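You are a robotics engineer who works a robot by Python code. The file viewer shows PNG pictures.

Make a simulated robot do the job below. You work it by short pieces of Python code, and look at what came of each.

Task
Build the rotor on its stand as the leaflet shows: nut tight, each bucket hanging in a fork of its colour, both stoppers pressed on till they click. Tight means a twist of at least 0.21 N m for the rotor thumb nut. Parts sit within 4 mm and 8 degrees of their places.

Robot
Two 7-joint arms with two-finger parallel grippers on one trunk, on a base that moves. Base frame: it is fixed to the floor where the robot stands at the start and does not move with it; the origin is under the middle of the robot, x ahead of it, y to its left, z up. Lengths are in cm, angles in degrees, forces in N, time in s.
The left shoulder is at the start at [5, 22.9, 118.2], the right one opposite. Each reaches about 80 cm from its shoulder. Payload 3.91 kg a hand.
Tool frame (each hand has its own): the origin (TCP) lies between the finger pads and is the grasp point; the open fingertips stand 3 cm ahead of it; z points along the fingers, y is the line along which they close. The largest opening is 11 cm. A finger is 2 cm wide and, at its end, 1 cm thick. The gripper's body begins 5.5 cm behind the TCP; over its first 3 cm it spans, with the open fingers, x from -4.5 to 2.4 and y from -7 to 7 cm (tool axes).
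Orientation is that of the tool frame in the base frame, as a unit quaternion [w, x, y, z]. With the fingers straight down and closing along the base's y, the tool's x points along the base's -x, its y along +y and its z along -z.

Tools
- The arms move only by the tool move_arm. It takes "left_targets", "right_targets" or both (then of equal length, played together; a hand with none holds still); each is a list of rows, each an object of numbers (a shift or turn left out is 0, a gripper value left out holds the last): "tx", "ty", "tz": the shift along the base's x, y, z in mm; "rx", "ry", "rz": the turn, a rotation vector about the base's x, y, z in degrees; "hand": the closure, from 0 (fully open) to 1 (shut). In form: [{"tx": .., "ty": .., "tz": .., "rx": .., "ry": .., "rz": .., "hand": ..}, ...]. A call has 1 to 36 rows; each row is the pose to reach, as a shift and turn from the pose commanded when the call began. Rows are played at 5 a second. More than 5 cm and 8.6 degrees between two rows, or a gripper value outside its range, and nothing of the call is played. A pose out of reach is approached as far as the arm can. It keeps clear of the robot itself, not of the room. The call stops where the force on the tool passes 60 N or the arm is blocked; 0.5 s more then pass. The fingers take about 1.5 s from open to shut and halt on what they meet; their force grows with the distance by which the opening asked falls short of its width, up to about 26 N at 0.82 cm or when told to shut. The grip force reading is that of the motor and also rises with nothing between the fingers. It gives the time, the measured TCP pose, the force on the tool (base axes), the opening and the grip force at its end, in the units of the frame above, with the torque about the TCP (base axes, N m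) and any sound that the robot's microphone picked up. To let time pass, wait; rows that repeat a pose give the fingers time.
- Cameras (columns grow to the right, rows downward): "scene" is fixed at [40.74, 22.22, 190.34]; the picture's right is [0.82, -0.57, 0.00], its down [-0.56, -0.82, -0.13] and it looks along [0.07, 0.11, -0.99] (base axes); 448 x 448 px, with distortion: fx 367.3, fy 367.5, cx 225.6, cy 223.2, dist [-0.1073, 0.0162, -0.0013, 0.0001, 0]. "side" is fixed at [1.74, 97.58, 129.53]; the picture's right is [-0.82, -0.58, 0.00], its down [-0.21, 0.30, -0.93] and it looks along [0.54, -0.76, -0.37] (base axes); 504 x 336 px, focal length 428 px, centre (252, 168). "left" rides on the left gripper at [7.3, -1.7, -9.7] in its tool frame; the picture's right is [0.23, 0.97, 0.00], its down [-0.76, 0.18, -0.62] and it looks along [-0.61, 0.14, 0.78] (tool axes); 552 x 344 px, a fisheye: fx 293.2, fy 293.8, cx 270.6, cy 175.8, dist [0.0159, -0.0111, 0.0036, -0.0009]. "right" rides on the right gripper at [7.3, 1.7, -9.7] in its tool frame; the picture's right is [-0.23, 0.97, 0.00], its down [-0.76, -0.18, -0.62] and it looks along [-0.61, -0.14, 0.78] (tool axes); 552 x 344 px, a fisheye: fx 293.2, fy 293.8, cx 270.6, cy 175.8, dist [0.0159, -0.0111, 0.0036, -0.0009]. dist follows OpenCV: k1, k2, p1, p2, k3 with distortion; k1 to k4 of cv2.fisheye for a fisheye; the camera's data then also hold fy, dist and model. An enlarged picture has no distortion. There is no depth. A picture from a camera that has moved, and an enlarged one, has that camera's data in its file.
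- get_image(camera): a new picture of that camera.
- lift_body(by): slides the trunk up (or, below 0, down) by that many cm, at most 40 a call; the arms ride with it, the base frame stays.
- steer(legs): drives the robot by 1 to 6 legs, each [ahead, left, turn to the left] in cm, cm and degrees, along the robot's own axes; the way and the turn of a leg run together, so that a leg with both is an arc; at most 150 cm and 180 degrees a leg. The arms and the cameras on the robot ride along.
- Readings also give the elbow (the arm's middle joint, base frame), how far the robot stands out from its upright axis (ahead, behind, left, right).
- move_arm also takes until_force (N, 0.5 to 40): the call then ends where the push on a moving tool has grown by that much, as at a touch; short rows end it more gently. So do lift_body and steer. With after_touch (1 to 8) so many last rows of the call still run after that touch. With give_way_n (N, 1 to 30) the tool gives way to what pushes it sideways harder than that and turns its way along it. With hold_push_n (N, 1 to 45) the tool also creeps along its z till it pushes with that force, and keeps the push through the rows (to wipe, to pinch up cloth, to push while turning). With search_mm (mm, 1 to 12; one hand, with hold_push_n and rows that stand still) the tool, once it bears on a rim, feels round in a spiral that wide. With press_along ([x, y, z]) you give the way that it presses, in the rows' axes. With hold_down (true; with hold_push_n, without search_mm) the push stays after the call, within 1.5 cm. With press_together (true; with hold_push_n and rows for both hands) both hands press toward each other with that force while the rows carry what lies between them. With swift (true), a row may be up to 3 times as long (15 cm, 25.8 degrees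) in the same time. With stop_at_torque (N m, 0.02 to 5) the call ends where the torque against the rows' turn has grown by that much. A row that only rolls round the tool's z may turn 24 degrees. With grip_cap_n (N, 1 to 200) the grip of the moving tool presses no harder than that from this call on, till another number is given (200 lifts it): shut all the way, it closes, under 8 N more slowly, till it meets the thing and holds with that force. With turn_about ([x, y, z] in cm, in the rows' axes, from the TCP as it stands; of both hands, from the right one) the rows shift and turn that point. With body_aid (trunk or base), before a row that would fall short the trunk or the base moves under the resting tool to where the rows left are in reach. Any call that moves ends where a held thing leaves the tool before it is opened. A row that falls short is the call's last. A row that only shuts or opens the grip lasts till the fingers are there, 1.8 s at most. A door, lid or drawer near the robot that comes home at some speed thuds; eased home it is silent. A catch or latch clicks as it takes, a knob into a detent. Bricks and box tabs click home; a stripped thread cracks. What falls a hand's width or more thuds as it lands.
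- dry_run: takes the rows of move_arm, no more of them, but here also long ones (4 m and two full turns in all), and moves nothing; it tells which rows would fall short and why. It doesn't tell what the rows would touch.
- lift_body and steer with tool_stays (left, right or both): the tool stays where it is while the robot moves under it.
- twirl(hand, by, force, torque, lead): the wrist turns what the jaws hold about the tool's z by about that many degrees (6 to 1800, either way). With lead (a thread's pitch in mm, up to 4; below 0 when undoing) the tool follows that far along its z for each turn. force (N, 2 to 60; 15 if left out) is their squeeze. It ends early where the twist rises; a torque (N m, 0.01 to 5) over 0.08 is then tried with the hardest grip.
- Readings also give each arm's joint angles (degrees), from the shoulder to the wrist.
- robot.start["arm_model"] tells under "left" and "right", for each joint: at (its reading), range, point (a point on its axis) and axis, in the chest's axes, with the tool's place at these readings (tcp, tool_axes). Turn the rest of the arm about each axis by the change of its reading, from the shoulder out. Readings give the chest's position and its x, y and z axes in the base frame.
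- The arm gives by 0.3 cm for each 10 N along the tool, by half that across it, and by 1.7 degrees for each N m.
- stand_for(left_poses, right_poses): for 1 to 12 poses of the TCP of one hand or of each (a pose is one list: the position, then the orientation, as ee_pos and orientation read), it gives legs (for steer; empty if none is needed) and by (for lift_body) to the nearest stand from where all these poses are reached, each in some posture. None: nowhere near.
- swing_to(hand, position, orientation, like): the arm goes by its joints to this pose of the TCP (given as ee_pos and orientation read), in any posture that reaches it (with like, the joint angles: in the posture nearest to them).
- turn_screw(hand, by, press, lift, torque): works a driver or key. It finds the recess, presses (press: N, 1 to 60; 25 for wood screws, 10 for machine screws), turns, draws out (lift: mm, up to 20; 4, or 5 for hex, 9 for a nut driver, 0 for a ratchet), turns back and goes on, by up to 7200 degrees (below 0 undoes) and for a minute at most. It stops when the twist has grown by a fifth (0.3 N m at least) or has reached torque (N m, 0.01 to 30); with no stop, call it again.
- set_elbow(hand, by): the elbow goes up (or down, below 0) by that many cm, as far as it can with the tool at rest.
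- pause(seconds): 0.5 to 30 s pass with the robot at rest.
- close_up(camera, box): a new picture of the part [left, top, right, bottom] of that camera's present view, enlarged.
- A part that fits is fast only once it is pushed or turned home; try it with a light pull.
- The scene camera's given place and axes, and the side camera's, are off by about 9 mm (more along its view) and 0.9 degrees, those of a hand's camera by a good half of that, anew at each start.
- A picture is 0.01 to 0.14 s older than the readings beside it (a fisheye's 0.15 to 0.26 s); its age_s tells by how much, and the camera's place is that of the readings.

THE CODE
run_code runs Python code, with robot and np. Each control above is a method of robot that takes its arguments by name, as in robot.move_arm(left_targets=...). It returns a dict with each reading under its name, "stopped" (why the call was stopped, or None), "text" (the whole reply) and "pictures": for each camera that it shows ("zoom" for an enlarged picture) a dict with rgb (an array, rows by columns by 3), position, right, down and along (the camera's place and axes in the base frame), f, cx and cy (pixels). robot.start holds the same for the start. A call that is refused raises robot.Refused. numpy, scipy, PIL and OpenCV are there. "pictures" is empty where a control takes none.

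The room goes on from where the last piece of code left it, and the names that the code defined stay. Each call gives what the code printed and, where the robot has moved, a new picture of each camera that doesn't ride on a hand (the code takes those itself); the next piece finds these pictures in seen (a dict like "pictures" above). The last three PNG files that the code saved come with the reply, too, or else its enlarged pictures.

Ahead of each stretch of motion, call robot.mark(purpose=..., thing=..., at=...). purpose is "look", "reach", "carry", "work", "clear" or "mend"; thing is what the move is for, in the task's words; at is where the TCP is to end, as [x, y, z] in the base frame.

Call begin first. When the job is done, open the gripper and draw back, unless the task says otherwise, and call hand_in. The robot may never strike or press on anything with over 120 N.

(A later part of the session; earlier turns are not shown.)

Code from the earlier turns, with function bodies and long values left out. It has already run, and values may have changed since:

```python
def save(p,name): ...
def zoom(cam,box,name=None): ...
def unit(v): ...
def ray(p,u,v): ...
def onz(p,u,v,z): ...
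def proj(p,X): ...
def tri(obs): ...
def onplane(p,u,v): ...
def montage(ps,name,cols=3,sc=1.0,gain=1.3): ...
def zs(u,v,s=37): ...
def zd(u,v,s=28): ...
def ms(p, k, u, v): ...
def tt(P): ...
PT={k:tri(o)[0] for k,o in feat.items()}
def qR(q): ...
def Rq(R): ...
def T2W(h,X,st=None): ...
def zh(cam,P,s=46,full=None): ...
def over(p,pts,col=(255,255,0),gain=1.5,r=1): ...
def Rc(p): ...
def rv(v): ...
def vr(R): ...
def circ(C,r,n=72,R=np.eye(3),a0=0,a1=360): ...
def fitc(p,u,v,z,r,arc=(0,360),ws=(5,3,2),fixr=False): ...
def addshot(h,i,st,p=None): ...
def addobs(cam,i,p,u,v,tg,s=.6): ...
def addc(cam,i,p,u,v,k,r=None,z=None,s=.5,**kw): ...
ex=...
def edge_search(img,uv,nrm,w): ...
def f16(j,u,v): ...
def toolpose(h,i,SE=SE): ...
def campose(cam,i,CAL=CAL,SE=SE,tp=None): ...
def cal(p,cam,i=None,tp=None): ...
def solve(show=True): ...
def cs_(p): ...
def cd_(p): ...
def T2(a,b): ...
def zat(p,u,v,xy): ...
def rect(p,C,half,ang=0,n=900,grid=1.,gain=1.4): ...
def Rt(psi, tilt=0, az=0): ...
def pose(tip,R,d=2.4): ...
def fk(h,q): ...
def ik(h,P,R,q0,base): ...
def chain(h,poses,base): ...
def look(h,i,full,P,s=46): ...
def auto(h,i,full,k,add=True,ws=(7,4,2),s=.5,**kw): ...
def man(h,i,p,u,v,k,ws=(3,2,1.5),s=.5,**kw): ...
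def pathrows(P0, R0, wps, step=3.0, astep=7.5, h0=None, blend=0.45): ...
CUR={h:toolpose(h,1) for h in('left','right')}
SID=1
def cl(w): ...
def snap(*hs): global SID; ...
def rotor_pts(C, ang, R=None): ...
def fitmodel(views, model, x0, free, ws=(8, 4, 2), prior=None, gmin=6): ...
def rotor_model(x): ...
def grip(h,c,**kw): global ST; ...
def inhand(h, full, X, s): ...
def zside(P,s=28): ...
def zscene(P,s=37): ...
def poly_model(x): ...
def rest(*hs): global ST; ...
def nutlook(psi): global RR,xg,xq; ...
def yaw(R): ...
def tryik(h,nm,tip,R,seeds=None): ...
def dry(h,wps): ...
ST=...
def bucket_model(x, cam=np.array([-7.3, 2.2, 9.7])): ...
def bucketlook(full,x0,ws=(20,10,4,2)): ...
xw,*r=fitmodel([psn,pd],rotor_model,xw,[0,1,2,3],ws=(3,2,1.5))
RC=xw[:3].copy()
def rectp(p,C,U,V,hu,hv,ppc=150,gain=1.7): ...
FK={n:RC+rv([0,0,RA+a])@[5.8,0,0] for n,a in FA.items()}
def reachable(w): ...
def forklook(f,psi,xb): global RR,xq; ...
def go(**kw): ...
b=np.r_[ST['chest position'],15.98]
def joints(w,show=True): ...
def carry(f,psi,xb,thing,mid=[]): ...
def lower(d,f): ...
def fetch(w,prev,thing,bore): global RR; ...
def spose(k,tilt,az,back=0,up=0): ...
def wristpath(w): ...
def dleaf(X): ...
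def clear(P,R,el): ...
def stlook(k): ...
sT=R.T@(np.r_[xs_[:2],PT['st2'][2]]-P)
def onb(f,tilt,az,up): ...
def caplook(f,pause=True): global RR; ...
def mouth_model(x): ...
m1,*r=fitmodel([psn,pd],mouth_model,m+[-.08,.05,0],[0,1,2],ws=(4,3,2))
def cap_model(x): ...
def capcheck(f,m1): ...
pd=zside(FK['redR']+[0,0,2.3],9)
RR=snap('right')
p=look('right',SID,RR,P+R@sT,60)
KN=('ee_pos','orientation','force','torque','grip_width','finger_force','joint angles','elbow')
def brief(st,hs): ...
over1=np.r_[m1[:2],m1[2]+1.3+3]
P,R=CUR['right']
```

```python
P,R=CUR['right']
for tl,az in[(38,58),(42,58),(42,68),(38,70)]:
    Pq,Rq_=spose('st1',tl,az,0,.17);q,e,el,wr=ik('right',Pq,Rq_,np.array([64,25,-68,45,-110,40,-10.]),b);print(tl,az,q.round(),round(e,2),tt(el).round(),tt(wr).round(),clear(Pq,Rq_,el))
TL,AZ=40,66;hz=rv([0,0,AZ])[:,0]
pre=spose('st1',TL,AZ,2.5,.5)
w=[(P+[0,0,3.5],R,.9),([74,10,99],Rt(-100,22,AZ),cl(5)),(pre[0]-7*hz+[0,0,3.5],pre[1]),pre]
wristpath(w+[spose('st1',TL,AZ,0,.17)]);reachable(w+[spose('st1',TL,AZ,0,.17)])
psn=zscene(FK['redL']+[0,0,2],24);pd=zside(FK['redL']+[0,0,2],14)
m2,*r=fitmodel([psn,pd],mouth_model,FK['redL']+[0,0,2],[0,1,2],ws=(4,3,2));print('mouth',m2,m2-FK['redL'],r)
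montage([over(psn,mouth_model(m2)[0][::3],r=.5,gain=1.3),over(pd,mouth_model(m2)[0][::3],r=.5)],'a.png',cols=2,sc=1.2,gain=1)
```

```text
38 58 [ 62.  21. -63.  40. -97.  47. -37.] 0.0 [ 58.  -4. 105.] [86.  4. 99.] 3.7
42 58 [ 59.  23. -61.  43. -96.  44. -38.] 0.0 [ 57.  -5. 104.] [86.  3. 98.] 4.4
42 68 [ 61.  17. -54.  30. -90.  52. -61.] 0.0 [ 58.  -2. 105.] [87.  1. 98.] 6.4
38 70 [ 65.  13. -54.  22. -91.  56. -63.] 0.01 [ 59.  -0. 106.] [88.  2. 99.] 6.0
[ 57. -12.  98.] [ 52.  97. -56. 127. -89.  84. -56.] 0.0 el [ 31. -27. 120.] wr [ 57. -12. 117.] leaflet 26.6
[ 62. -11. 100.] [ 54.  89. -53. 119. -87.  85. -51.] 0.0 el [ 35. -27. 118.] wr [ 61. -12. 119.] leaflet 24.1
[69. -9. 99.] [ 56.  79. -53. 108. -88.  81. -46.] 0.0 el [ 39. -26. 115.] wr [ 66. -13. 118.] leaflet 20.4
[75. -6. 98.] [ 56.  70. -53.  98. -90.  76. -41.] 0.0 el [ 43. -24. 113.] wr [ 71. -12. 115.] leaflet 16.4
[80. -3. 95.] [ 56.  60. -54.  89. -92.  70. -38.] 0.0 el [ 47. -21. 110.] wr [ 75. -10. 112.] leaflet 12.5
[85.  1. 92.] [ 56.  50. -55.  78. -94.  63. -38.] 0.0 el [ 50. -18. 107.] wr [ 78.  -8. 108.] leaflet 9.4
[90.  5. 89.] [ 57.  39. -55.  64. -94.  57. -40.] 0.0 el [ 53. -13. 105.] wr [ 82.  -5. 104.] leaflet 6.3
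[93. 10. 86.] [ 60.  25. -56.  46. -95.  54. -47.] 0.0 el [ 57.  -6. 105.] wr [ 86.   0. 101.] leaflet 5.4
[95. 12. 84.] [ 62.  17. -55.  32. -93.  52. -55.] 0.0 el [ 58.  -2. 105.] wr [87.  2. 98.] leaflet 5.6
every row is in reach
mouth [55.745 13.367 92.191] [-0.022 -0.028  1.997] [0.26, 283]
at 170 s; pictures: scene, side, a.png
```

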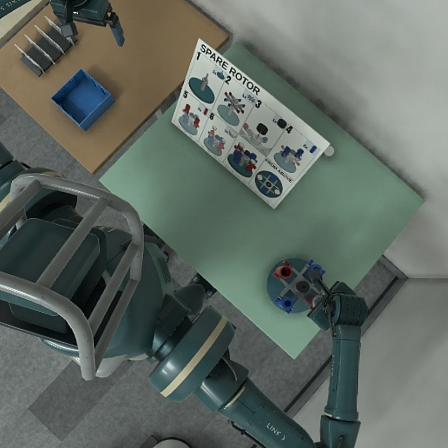

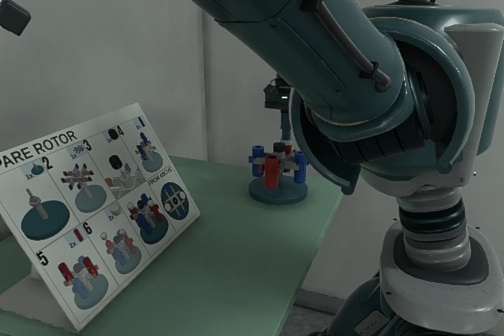

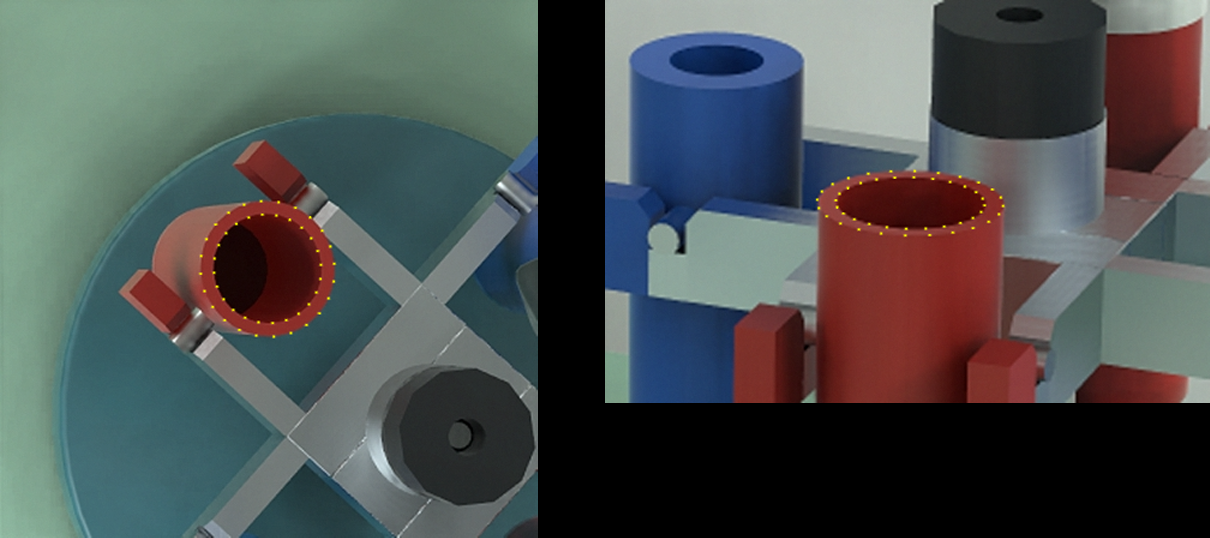

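```python
robot.mark(purpose='reach',thing='second stopper',at=[float(a) for a in spose('st1',TL,AZ,0,.17)[0]])
w[2]=(pre[0]-7*hz+[0,0,5],pre[1])
go(right=w,step=3.2)
RR=rest('right');p,xs_=stlook('st1')
montage([over(p,circ([*xs_[:2],PT['st1'][2]-.05],xs_[2],24),gain=1.1),RR,zside(RC+[0,0,6],50)],'a.png',cols=3,sc=1.2)
```

```text
t 174.2 stopped None
right [88.58, 32.28, 85.79] rot [ 0.236  0.304 -0.108] F [-0.8, -0.1, -0.9] T [0.0, -0.03, 0.02] w 5.04 0.0 q [59.7, 23.6, -54.9, 43.2, -95.1, 53.7, -48.1] el [56.8, 8.18, 104.59]
t 174.7 stopped None
right [88.55, 32.3, 85.76] rot [ 0.236  0.304 -0.108] F [-0.7, 0.0, -1.3] T [0.01, 0.02, 0.0] w 5.04 0.0 q [59.6, 23.6, -54.9, 43.3, -95.1, 53.6, -48.0] el [56.8, 8.18, 104.59]
  > right_mean force: [0.13, -0.16, -0.3]
right 29 cam-tcp [-0.205 -0.04  -0.064] [-0.114 -0.029 -0.11 ]
  shot-cur [-0.294  0.029 -0.312] [ 0.179  0.289 -0.163]
st1 [89.889 34.807  1.674] 0.671299643740731 d [0.012 0.005]
at 175 s; pictures: scene, side, a.png
```

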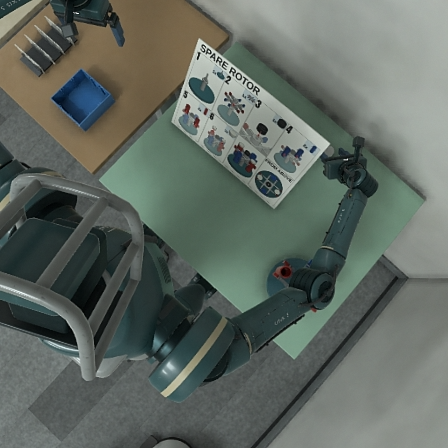

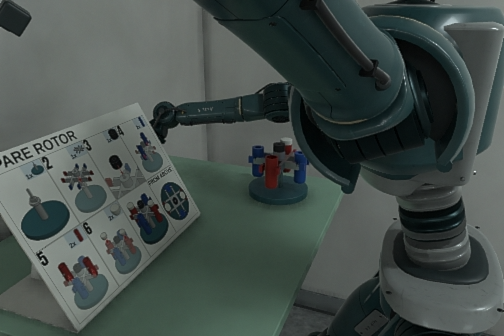

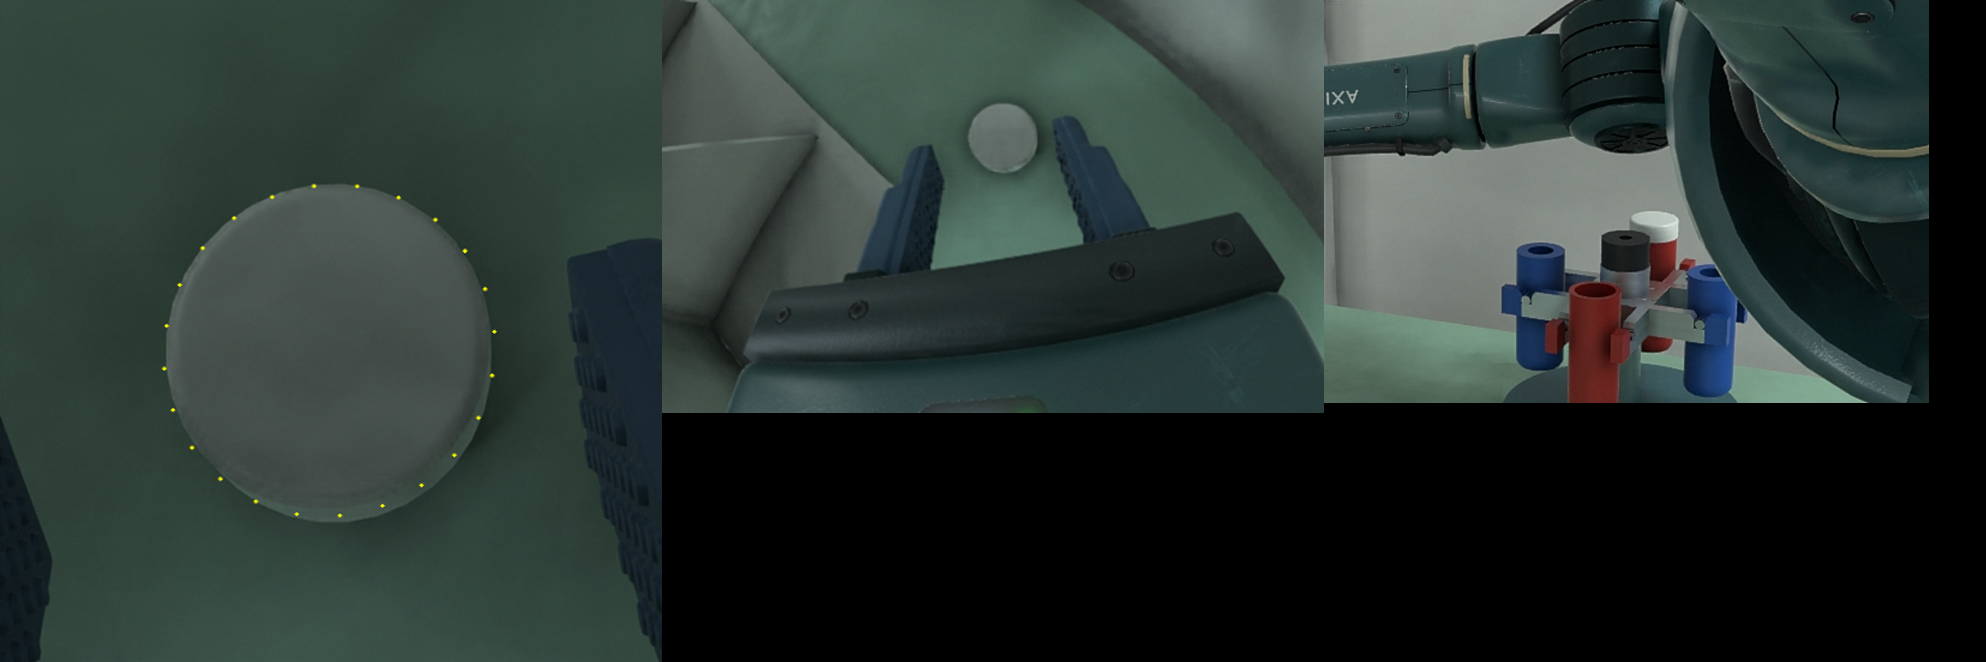

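```python
CUR['right']=toolpose('right',SID);PT['st1'][:2]=xs_[:2]
go(right=[spose('st1',TL,AZ,0,.3)],step=1.5)
grip('right',1.);RR=snap('right')
p,xs_=stlook('st1')
P,R=toolpose('right',SID);sT=R.T@(np.r_[xs_[:2],PT['st1'][2]+.05]-P);uT=R.T@[0,0,1];print('stopper top in tool',sT,uT,'corner below top',(sT-[-1,0,3])@uT)
def onb(tilt,az,up): R=Rt(az-180,tilt,az);return (m2+[0,0,1.2+up]-R@sT,R)
P,R=CUR['right']
w=[(P-1*hz+[0,0,3.5],R),(P-10*hz+[0,0,8],R),([70,14,101],Rt(-92,TL,88)),onb(TL,103,5),onb(TL,103,1.8)]
wristpath(w);reachable(w+[onb(TL,103,-.5)])
montage([over(p,circ([*xs_[:2],PT['st1'][2]-.05],xs_[2],24),gain=1.1)],'a.png',cols=1,sc=1.2)
```

```text
t 175.8 stopped None
right [89.43, 33.71, 84.2] rot [ 0.103  0.042 -0.046] F [0.7, 0.0, 0.0] T [-0.03, 0.01, 0.04] w 5.04 0.1 q [61.9, 16.8, -54.1, 30.6, -93.6, 52.3, -55.4] el [57.04, 12.23, 105.3]
t 176.6 stopped None
right [89.44, 33.71, 84.23] rot [-0.009  0.016 -0.137] F [0.6, 0.2, -0.1] T [-0.02, -0.02, -0.01] w 3.12 26.3 q [61.9, 16.8, -54.1, 30.7, -93.6, 52.2, -55.4] el [57.04, 12.23, 105.3]
  > right_mean force: [-0.12, 0.1, 0.08]
right 30 cam-tcp [0.133 0.035 0.037] [ 0.018 -0.017 -0.034]
  shot-cur [0.099 0.003 0.323] [ 0.     0.008 -0.154]
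st1 [89.98  34.808  1.667] 0.7547012132969118 d [0.09  0.001]
stopper top in tool [-0.648 -0.01   2.608] [ 0.643 -0.    -0.766] corner below top 0.5259851425278649
[95. 11. 86.] [ 61.  20. -55.  38. -95.  53. -50.] 0.0 el [ 58.  -4. 105.] wr [ 87.   2. 100.] leaflet 5.5
[92.  7. 90.] [ 59.  33. -55.  58. -96.  57. -41.] 0.0 el [ 55. -10. 105.] wr [ 84.  -2. 104.] leaflet 5.3
[87.  3. 92.] [ 56.  45. -52.  72. -92.  61. -39.] 0.0 el [ 52. -16. 106.] wr [ 80.  -6. 107.] leaflet 7.1
[82.  1. 95.] [ 52.  55. -50.  85. -85.  65. -42.] 0.0 el [ 48. -20. 108.] wr [ 76. -10. 110.] leaflet 8.5
[76. -1. 98.] [ 49.  66. -46.  94. -77.  68. -48.] 0.0 el [ 44. -23. 110.] wr [ 72. -12. 113.] leaflet 10.6
[ 71.  -2. 100.] [ 46.  76. -44. 104. -67.  69. -55.] 0.0 el [ 39. -25. 113.] wr [ 67. -14. 115.] leaflet 14.2
[ 64.  -2. 101.] [ 42.  88. -46. 114. -58.  65. -63.] 0.0 el [ 35. -26. 117.] wr [ 62. -14. 115.] leaflet 17.7
[ 58.  -1. 101.] [ 42.  99. -52. 124. -51.  61. -73.] 0.0 el [ 31. -27. 121.] wr [ 58. -14. 115.] leaflet 21.4
[57. -1. 98.] [ 39.  98. -56. 124. -53.  57. -76.] 0.0 el [ 32. -27. 121.] wr [ 57. -14. 112.] leaflet 20.4
every row is in reach
at 177 s; pictures: scene, side, a.png
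```

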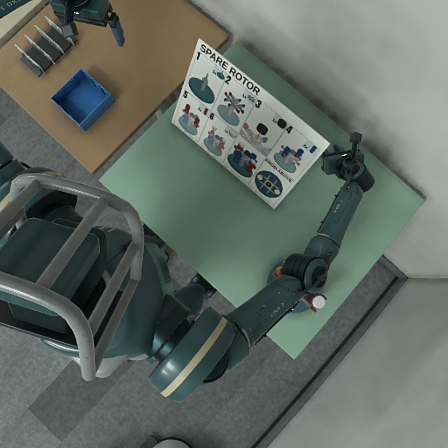

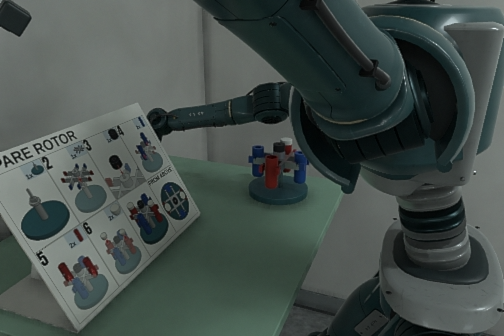

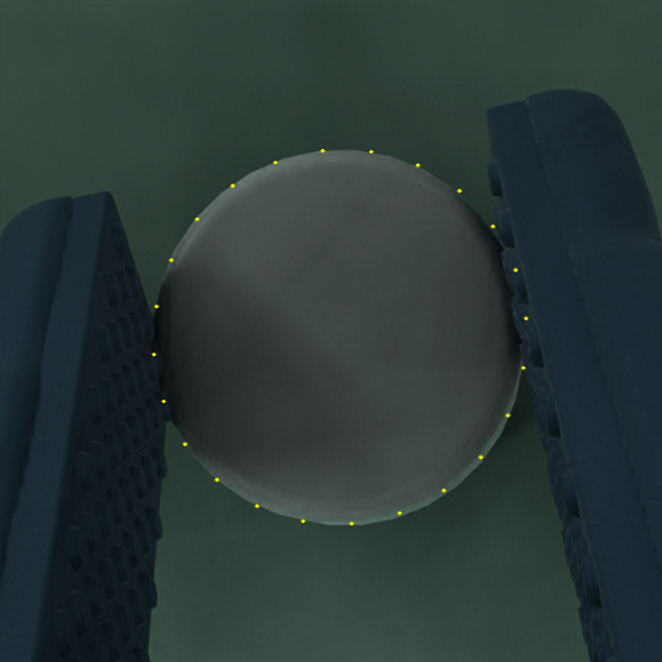

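```python
sT=sT+.2*uT
w[3:]=[onb(TL,103,5),onb(TL,103,1.7)]
robot.mark(purpose='carry',thing='second stopper',at=[float(a) for a in onb(TL,103,0)[0]])
go(right=w,step=3.2)
RR=rest('right')
psn=zscene(FK['redL']+[0,0,3],24);pd=zside(FK['redL']+[0,0,3],15)
P,R=toolpose('right',SID);top=P+R@sT
c1,*r=fitmodel([psn,pd],cap_model,np.r_[top,1.635],[0,1,2],ws=(10,5,3,2));print('cap',c1,c1[:3]-top,r);print('mouth-cap',m2-c1[:3])
montage([over(psn,np.vstack([mouth_model(m2)[0][::3],cap_model(c1)[0][:72:3]]),r=.5,gain=1.3),over(pd,np.vstack([mouth_model(m2)[0][::3],cap_model(c1)[0][::3]]),r=.5,gain=1.6)],'a.png',cols=2,sc=1.8,gain=1)
```

```text
t 180.6 stopped None
right [56.08, 12.38, 97.43] rot [-0.035 -0.231 -0.037] F [-1.1, -1.0, 0.1] T [-0.01, 0.0, 0.01] w 3.12 26.3 q [32.2, 98.1, -49.8, 123.6, -52.7, 55.7, -77.3] el [37.27, -18.16, 121.67]
t 181.1 stopped None
right [56.09, 12.36, 97.42] rot [-0.133 -0.291 -0.145] F [0.6, 0.2, 0.3] T [-0.03, -0.03, 0.0] w 3.12 25.9 q [32.2, 98.2, -49.8, 123.6, -52.8, 55.7, -77.2] el [37.27, -18.16, 121.67]
  > right_mean force: [0.21, 0.12, -0.07]
right 31 cam-tcp [ 0.071 -0.172 -0.044] [-0.071 -0.044 -0.076]
  shot-cur [0.105 0.055 0.092] [-0.168 -0.313 -0.184]
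cap [55.82  13.375 95.237  1.635] [-0.046 -0.041  0.059] [0.56, 177]
mouth-cap [-0.075 -0.008 -3.047]
at 181 s; pictures: scene, side, a.png
```

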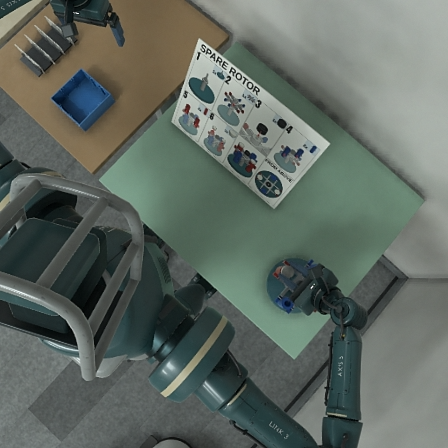

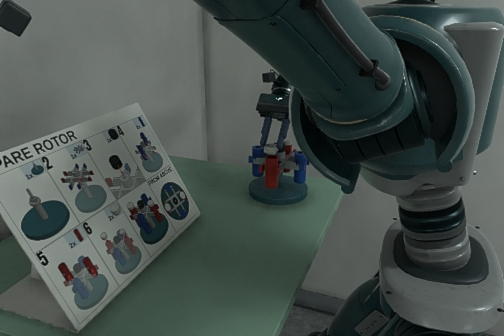

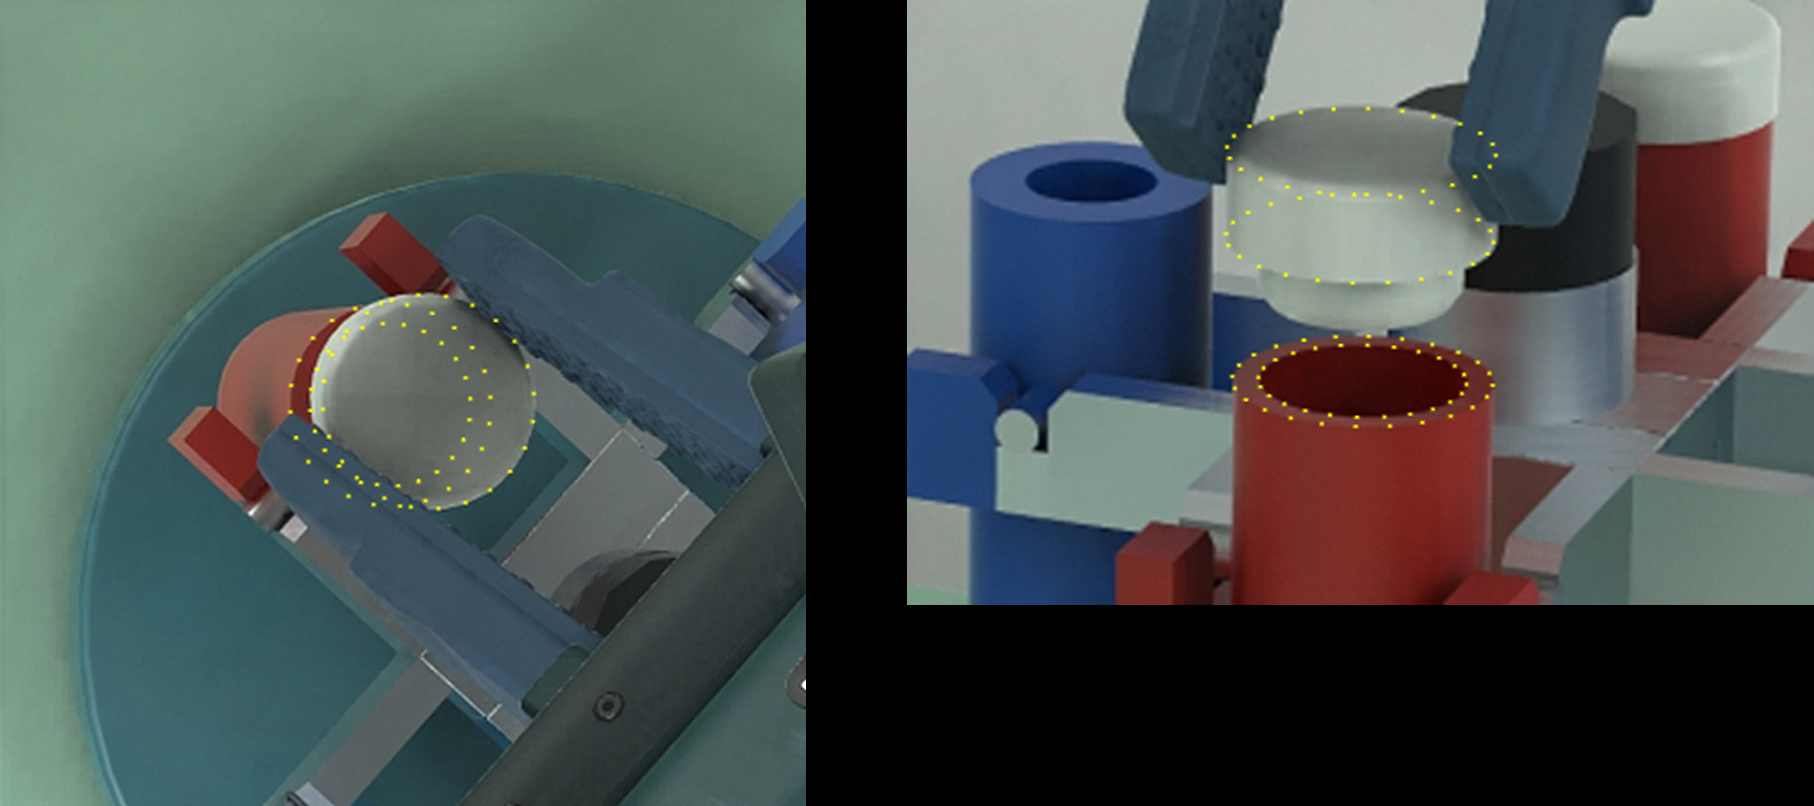

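```python
P,R=CUR['right']
robot.mark(purpose='work',thing='second stopper',at=[float(a) for a in P+[-.07,0,-1.85]])
go(right=[(P+[-.07,0,-.8],R),(P+[-.07,0,-1.8],R),(P+[-.08,-.02,-2.65],R)],step=.25,until_force=24)
capcheck('redL',m2)
```

```text
t 183.9 stopped None
right [55.95, 12.26, 95.67] rot [ 0.4   -0.202 -0.214] F [-0.7, -0.9, 21.1] T [0.2, 0.1, 0.03] w 3.08 26.4 q [30.5, 96.7, -51.6, 122.3, -53.6, 53.6, -79.6] el [37.64, -18.28, 120.75]
  > heard: snap
cap-mouth [ 0.013 -0.018  1.198] [0.49, 185]
at 184 s; pictures: scene, side, a.png
```

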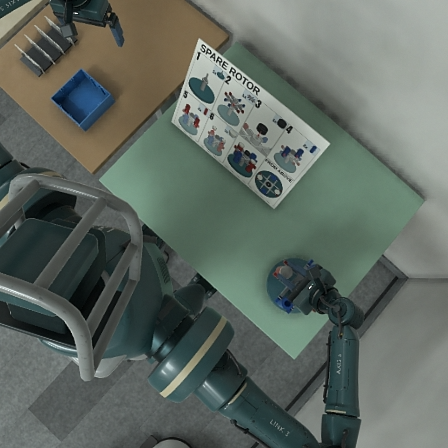

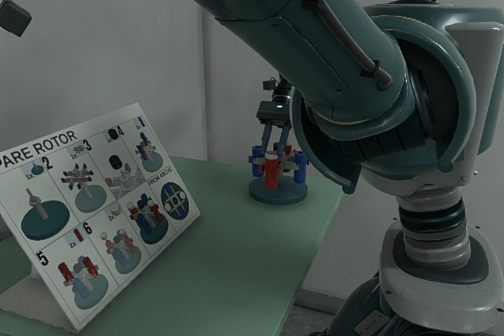

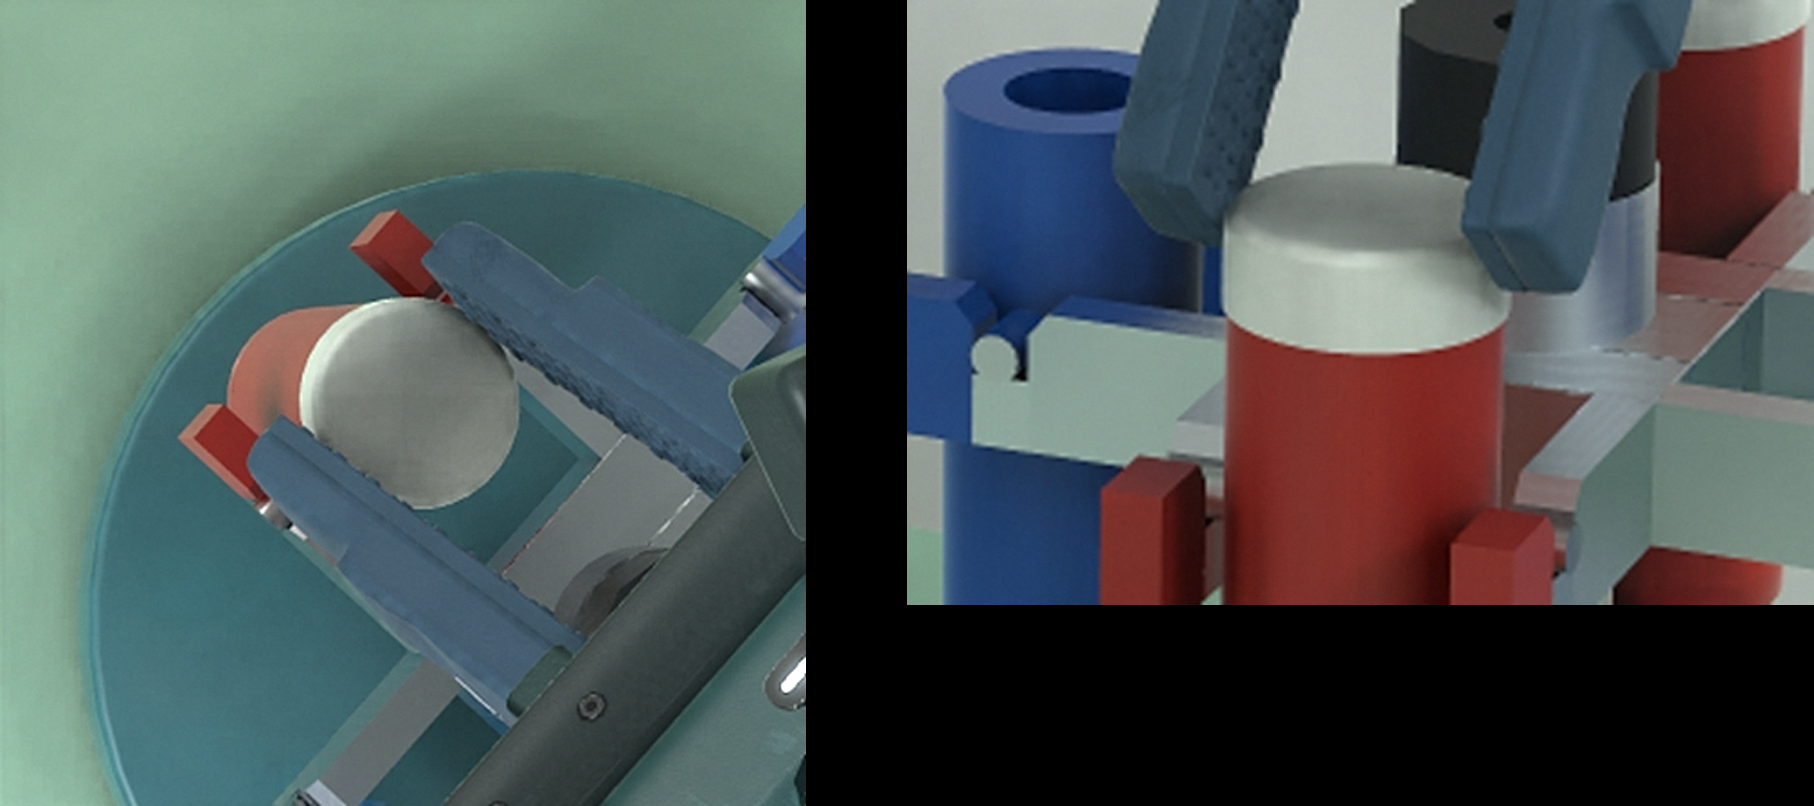

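```python
P,R=CUR['right'];end=np.array([61,-3,110.])
robot.mark(purpose='clear',thing='second stopper',at=[float(a) for a in end])
go(right=[(P+[0,0,.75],R)],step=.8)
grip('right',cl(4.6))
P,R=CUR['right'];w=[(P+[0,-1,7],R,cl(6)),(end,R,0.)]
Q,e=joints(w);assert e<.05 and reachable(w)
go(right=w)
RR=rest('right')
psn=zscene(RC);pd=zside(RC,28)
xf,*r=fitmodel([psn,pd],rotor_model,xw,[0,1,2,3],ws=(3,2,1.5));print('rotor moved',xf[:4]-xw[:4],r)
for f in('redL','redR'):
    c1,*r=fitmodel([psn,pd],cap_model,np.r_[FK[f]+[0,0,3.2],1.635],[0,1,2],ws=(4,3,2));print(f,c1[:3]-FK[f]-[0,0,3.2],r)
def bm(x): return np.vstack([circ(x[:3],.865,72),circ(x[:3],1.6,72)]),np.vstack([circ([0,0,0],1,72,a0=90,a1=450)]*2)
for f in('blueN','blueF'):
    c1,*r=fitmodel([psn,pd],bm,FK[f]+[0,0,2],[0,1,2],ws=(4,3,2));print(f,c1[:3]-FK[f]-[0,0,2],r)
print('leaflet corner',proj(cs_(ex[2]),PT['lC']),np.abs(zs(274,200)['rgb'][:200,:330].astype(float)-ex[2]['rgb'][:200,:330]).mean())
montage([psn,pd,look('right',SID,RR,RC,95)],'a.png',cols=3,sc=1.2,gain=1.5)
```

```text
t 184.7 stopped None
right [55.96, 12.26, 95.69] rot [ 0.171 -0.207 -0.026] F [1.5, 1.8, 1.8] T [0.14, -0.01, 0.0] w 3.08 25.8 q [30.6, 96.9, -51.5, 122.6, -53.9, 53.7, -79.0] el [37.64, -18.28, 120.75]
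t 185.3 stopped None
right [55.97, 12.16, 95.61] rot [-0.059 -0.024 -0.133] F [0.0, -0.7, 0.6] T [-0.01, -0.03, -0.02] w 4.6 0.2 q [30.5, 96.9, -51.5, 122.7, -54.2, 53.8, -78.7] el [37.64, -18.28, 120.75]
  > right_mean force: [0.08, 0.23, 0.73]
j4 [124. 124. 123. 119. 114. 108. 102.  97.  95.] err 0.0 min [ 32.  99. -50.  95. -52.  55. -93.] max [ 40. 108. -41. 124. -37.  90. -78.]
every row is in reach
t 187.7 stopped None
right [60.86, -3.07, 110.18] rot [ 0.062 -0.171  0.072] F [-0.1, 0.8, 0.4] T [0.01, 0.0, 0.01] w 10.76 0.1 q [41.8, 105.9, -42.7, 95.2, -38.3, 91.1, -92.7] el [33.78, -18.36, 124.67]
t 188.2 stopped None
right [60.86, -3.04, 110.15] rot [ 0.045 -0.02   0.127] F [0.1, -1.1, -0.5] T [0.03, 0.03, 0.03] w 10.76 0.1 q [41.8, 105.8, -42.7, 95.3, -38.3, 91.0, -92.6] el [33.78, -18.36, 124.67]
  > right_mean force: [0.56, -0.18, 0.03]
right 32 cam-tcp [ 0.113 -0.176 -0.088] [-0.089 -0.14  -0.114]
  shot-cur [-0.084 -0.128  0.106] [ 0.   -0.09  0.07]
rotor moved [-0.     0.002  0.004  0.005] [0.13, 291]
redL [-0.012 -0.044  0.002] [0.38, 212]
redR [-0.036  0.026  0.014] [0.39, 206]
blueN [-0.002 -0.095 -0.002] [0.11, 235]
blueF [0.015 0.066 0.003] [0.1, 282]
leaflet corner [[189.019 130.863]] 11.886510101010101
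at 188 s; pictures: scene, side, a.png
```

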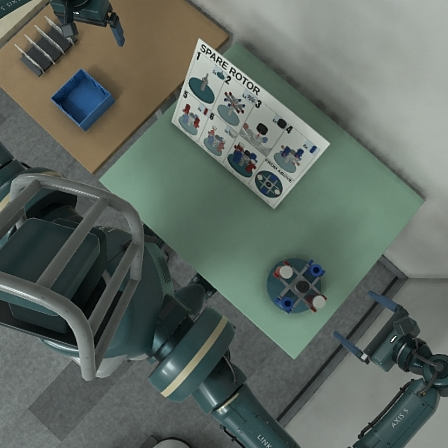

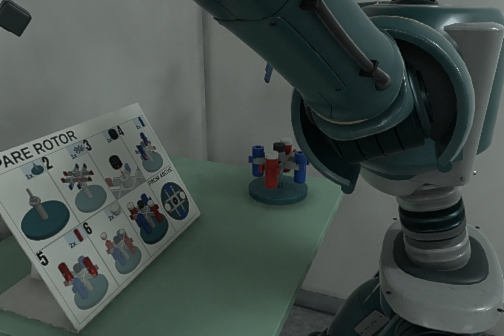

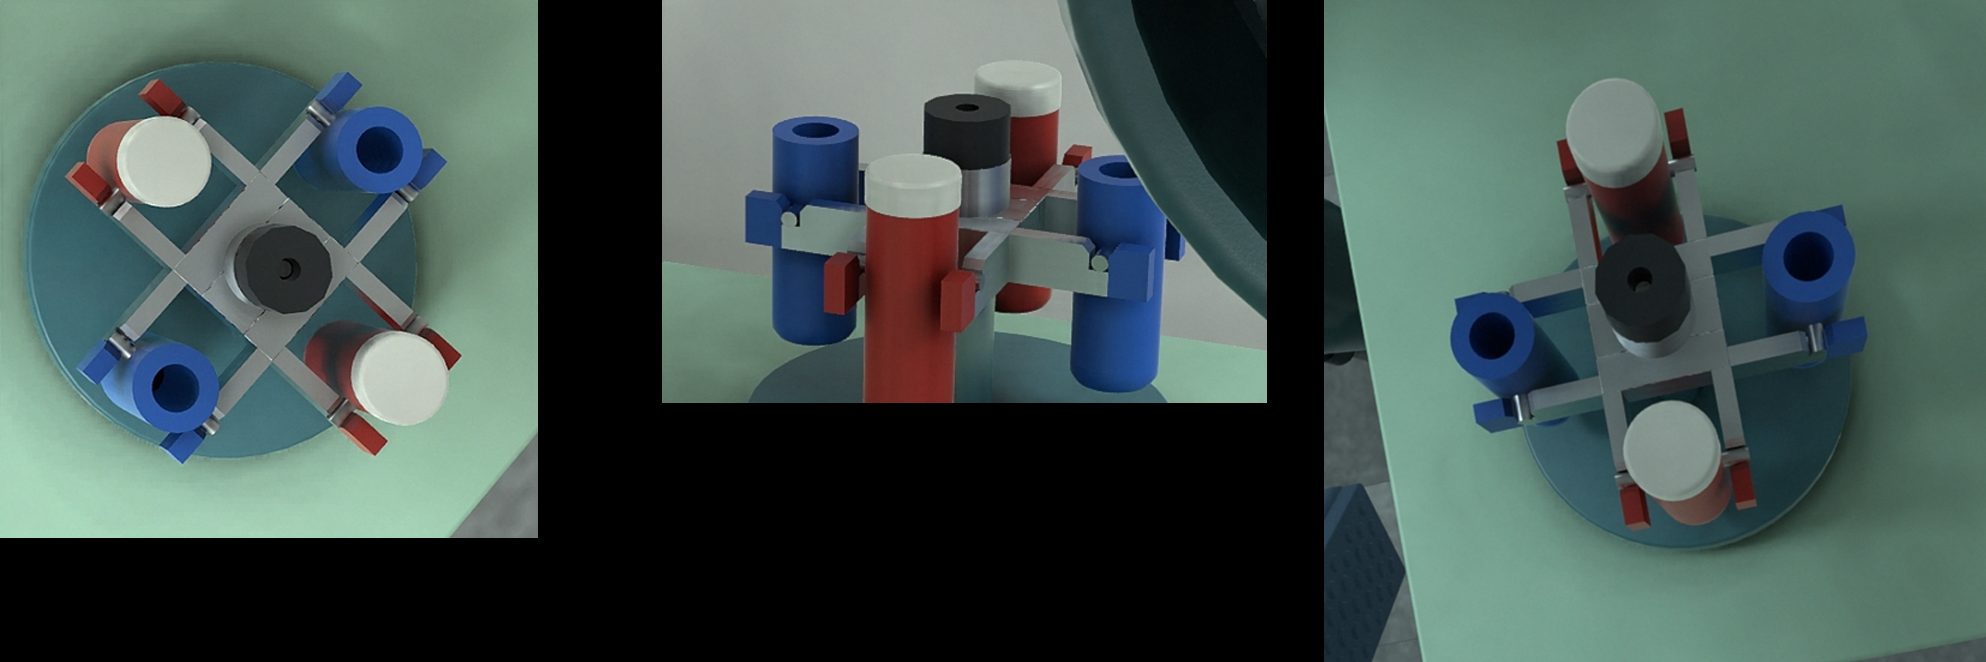

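Request:
hand_in()

```text
Handed in.
```

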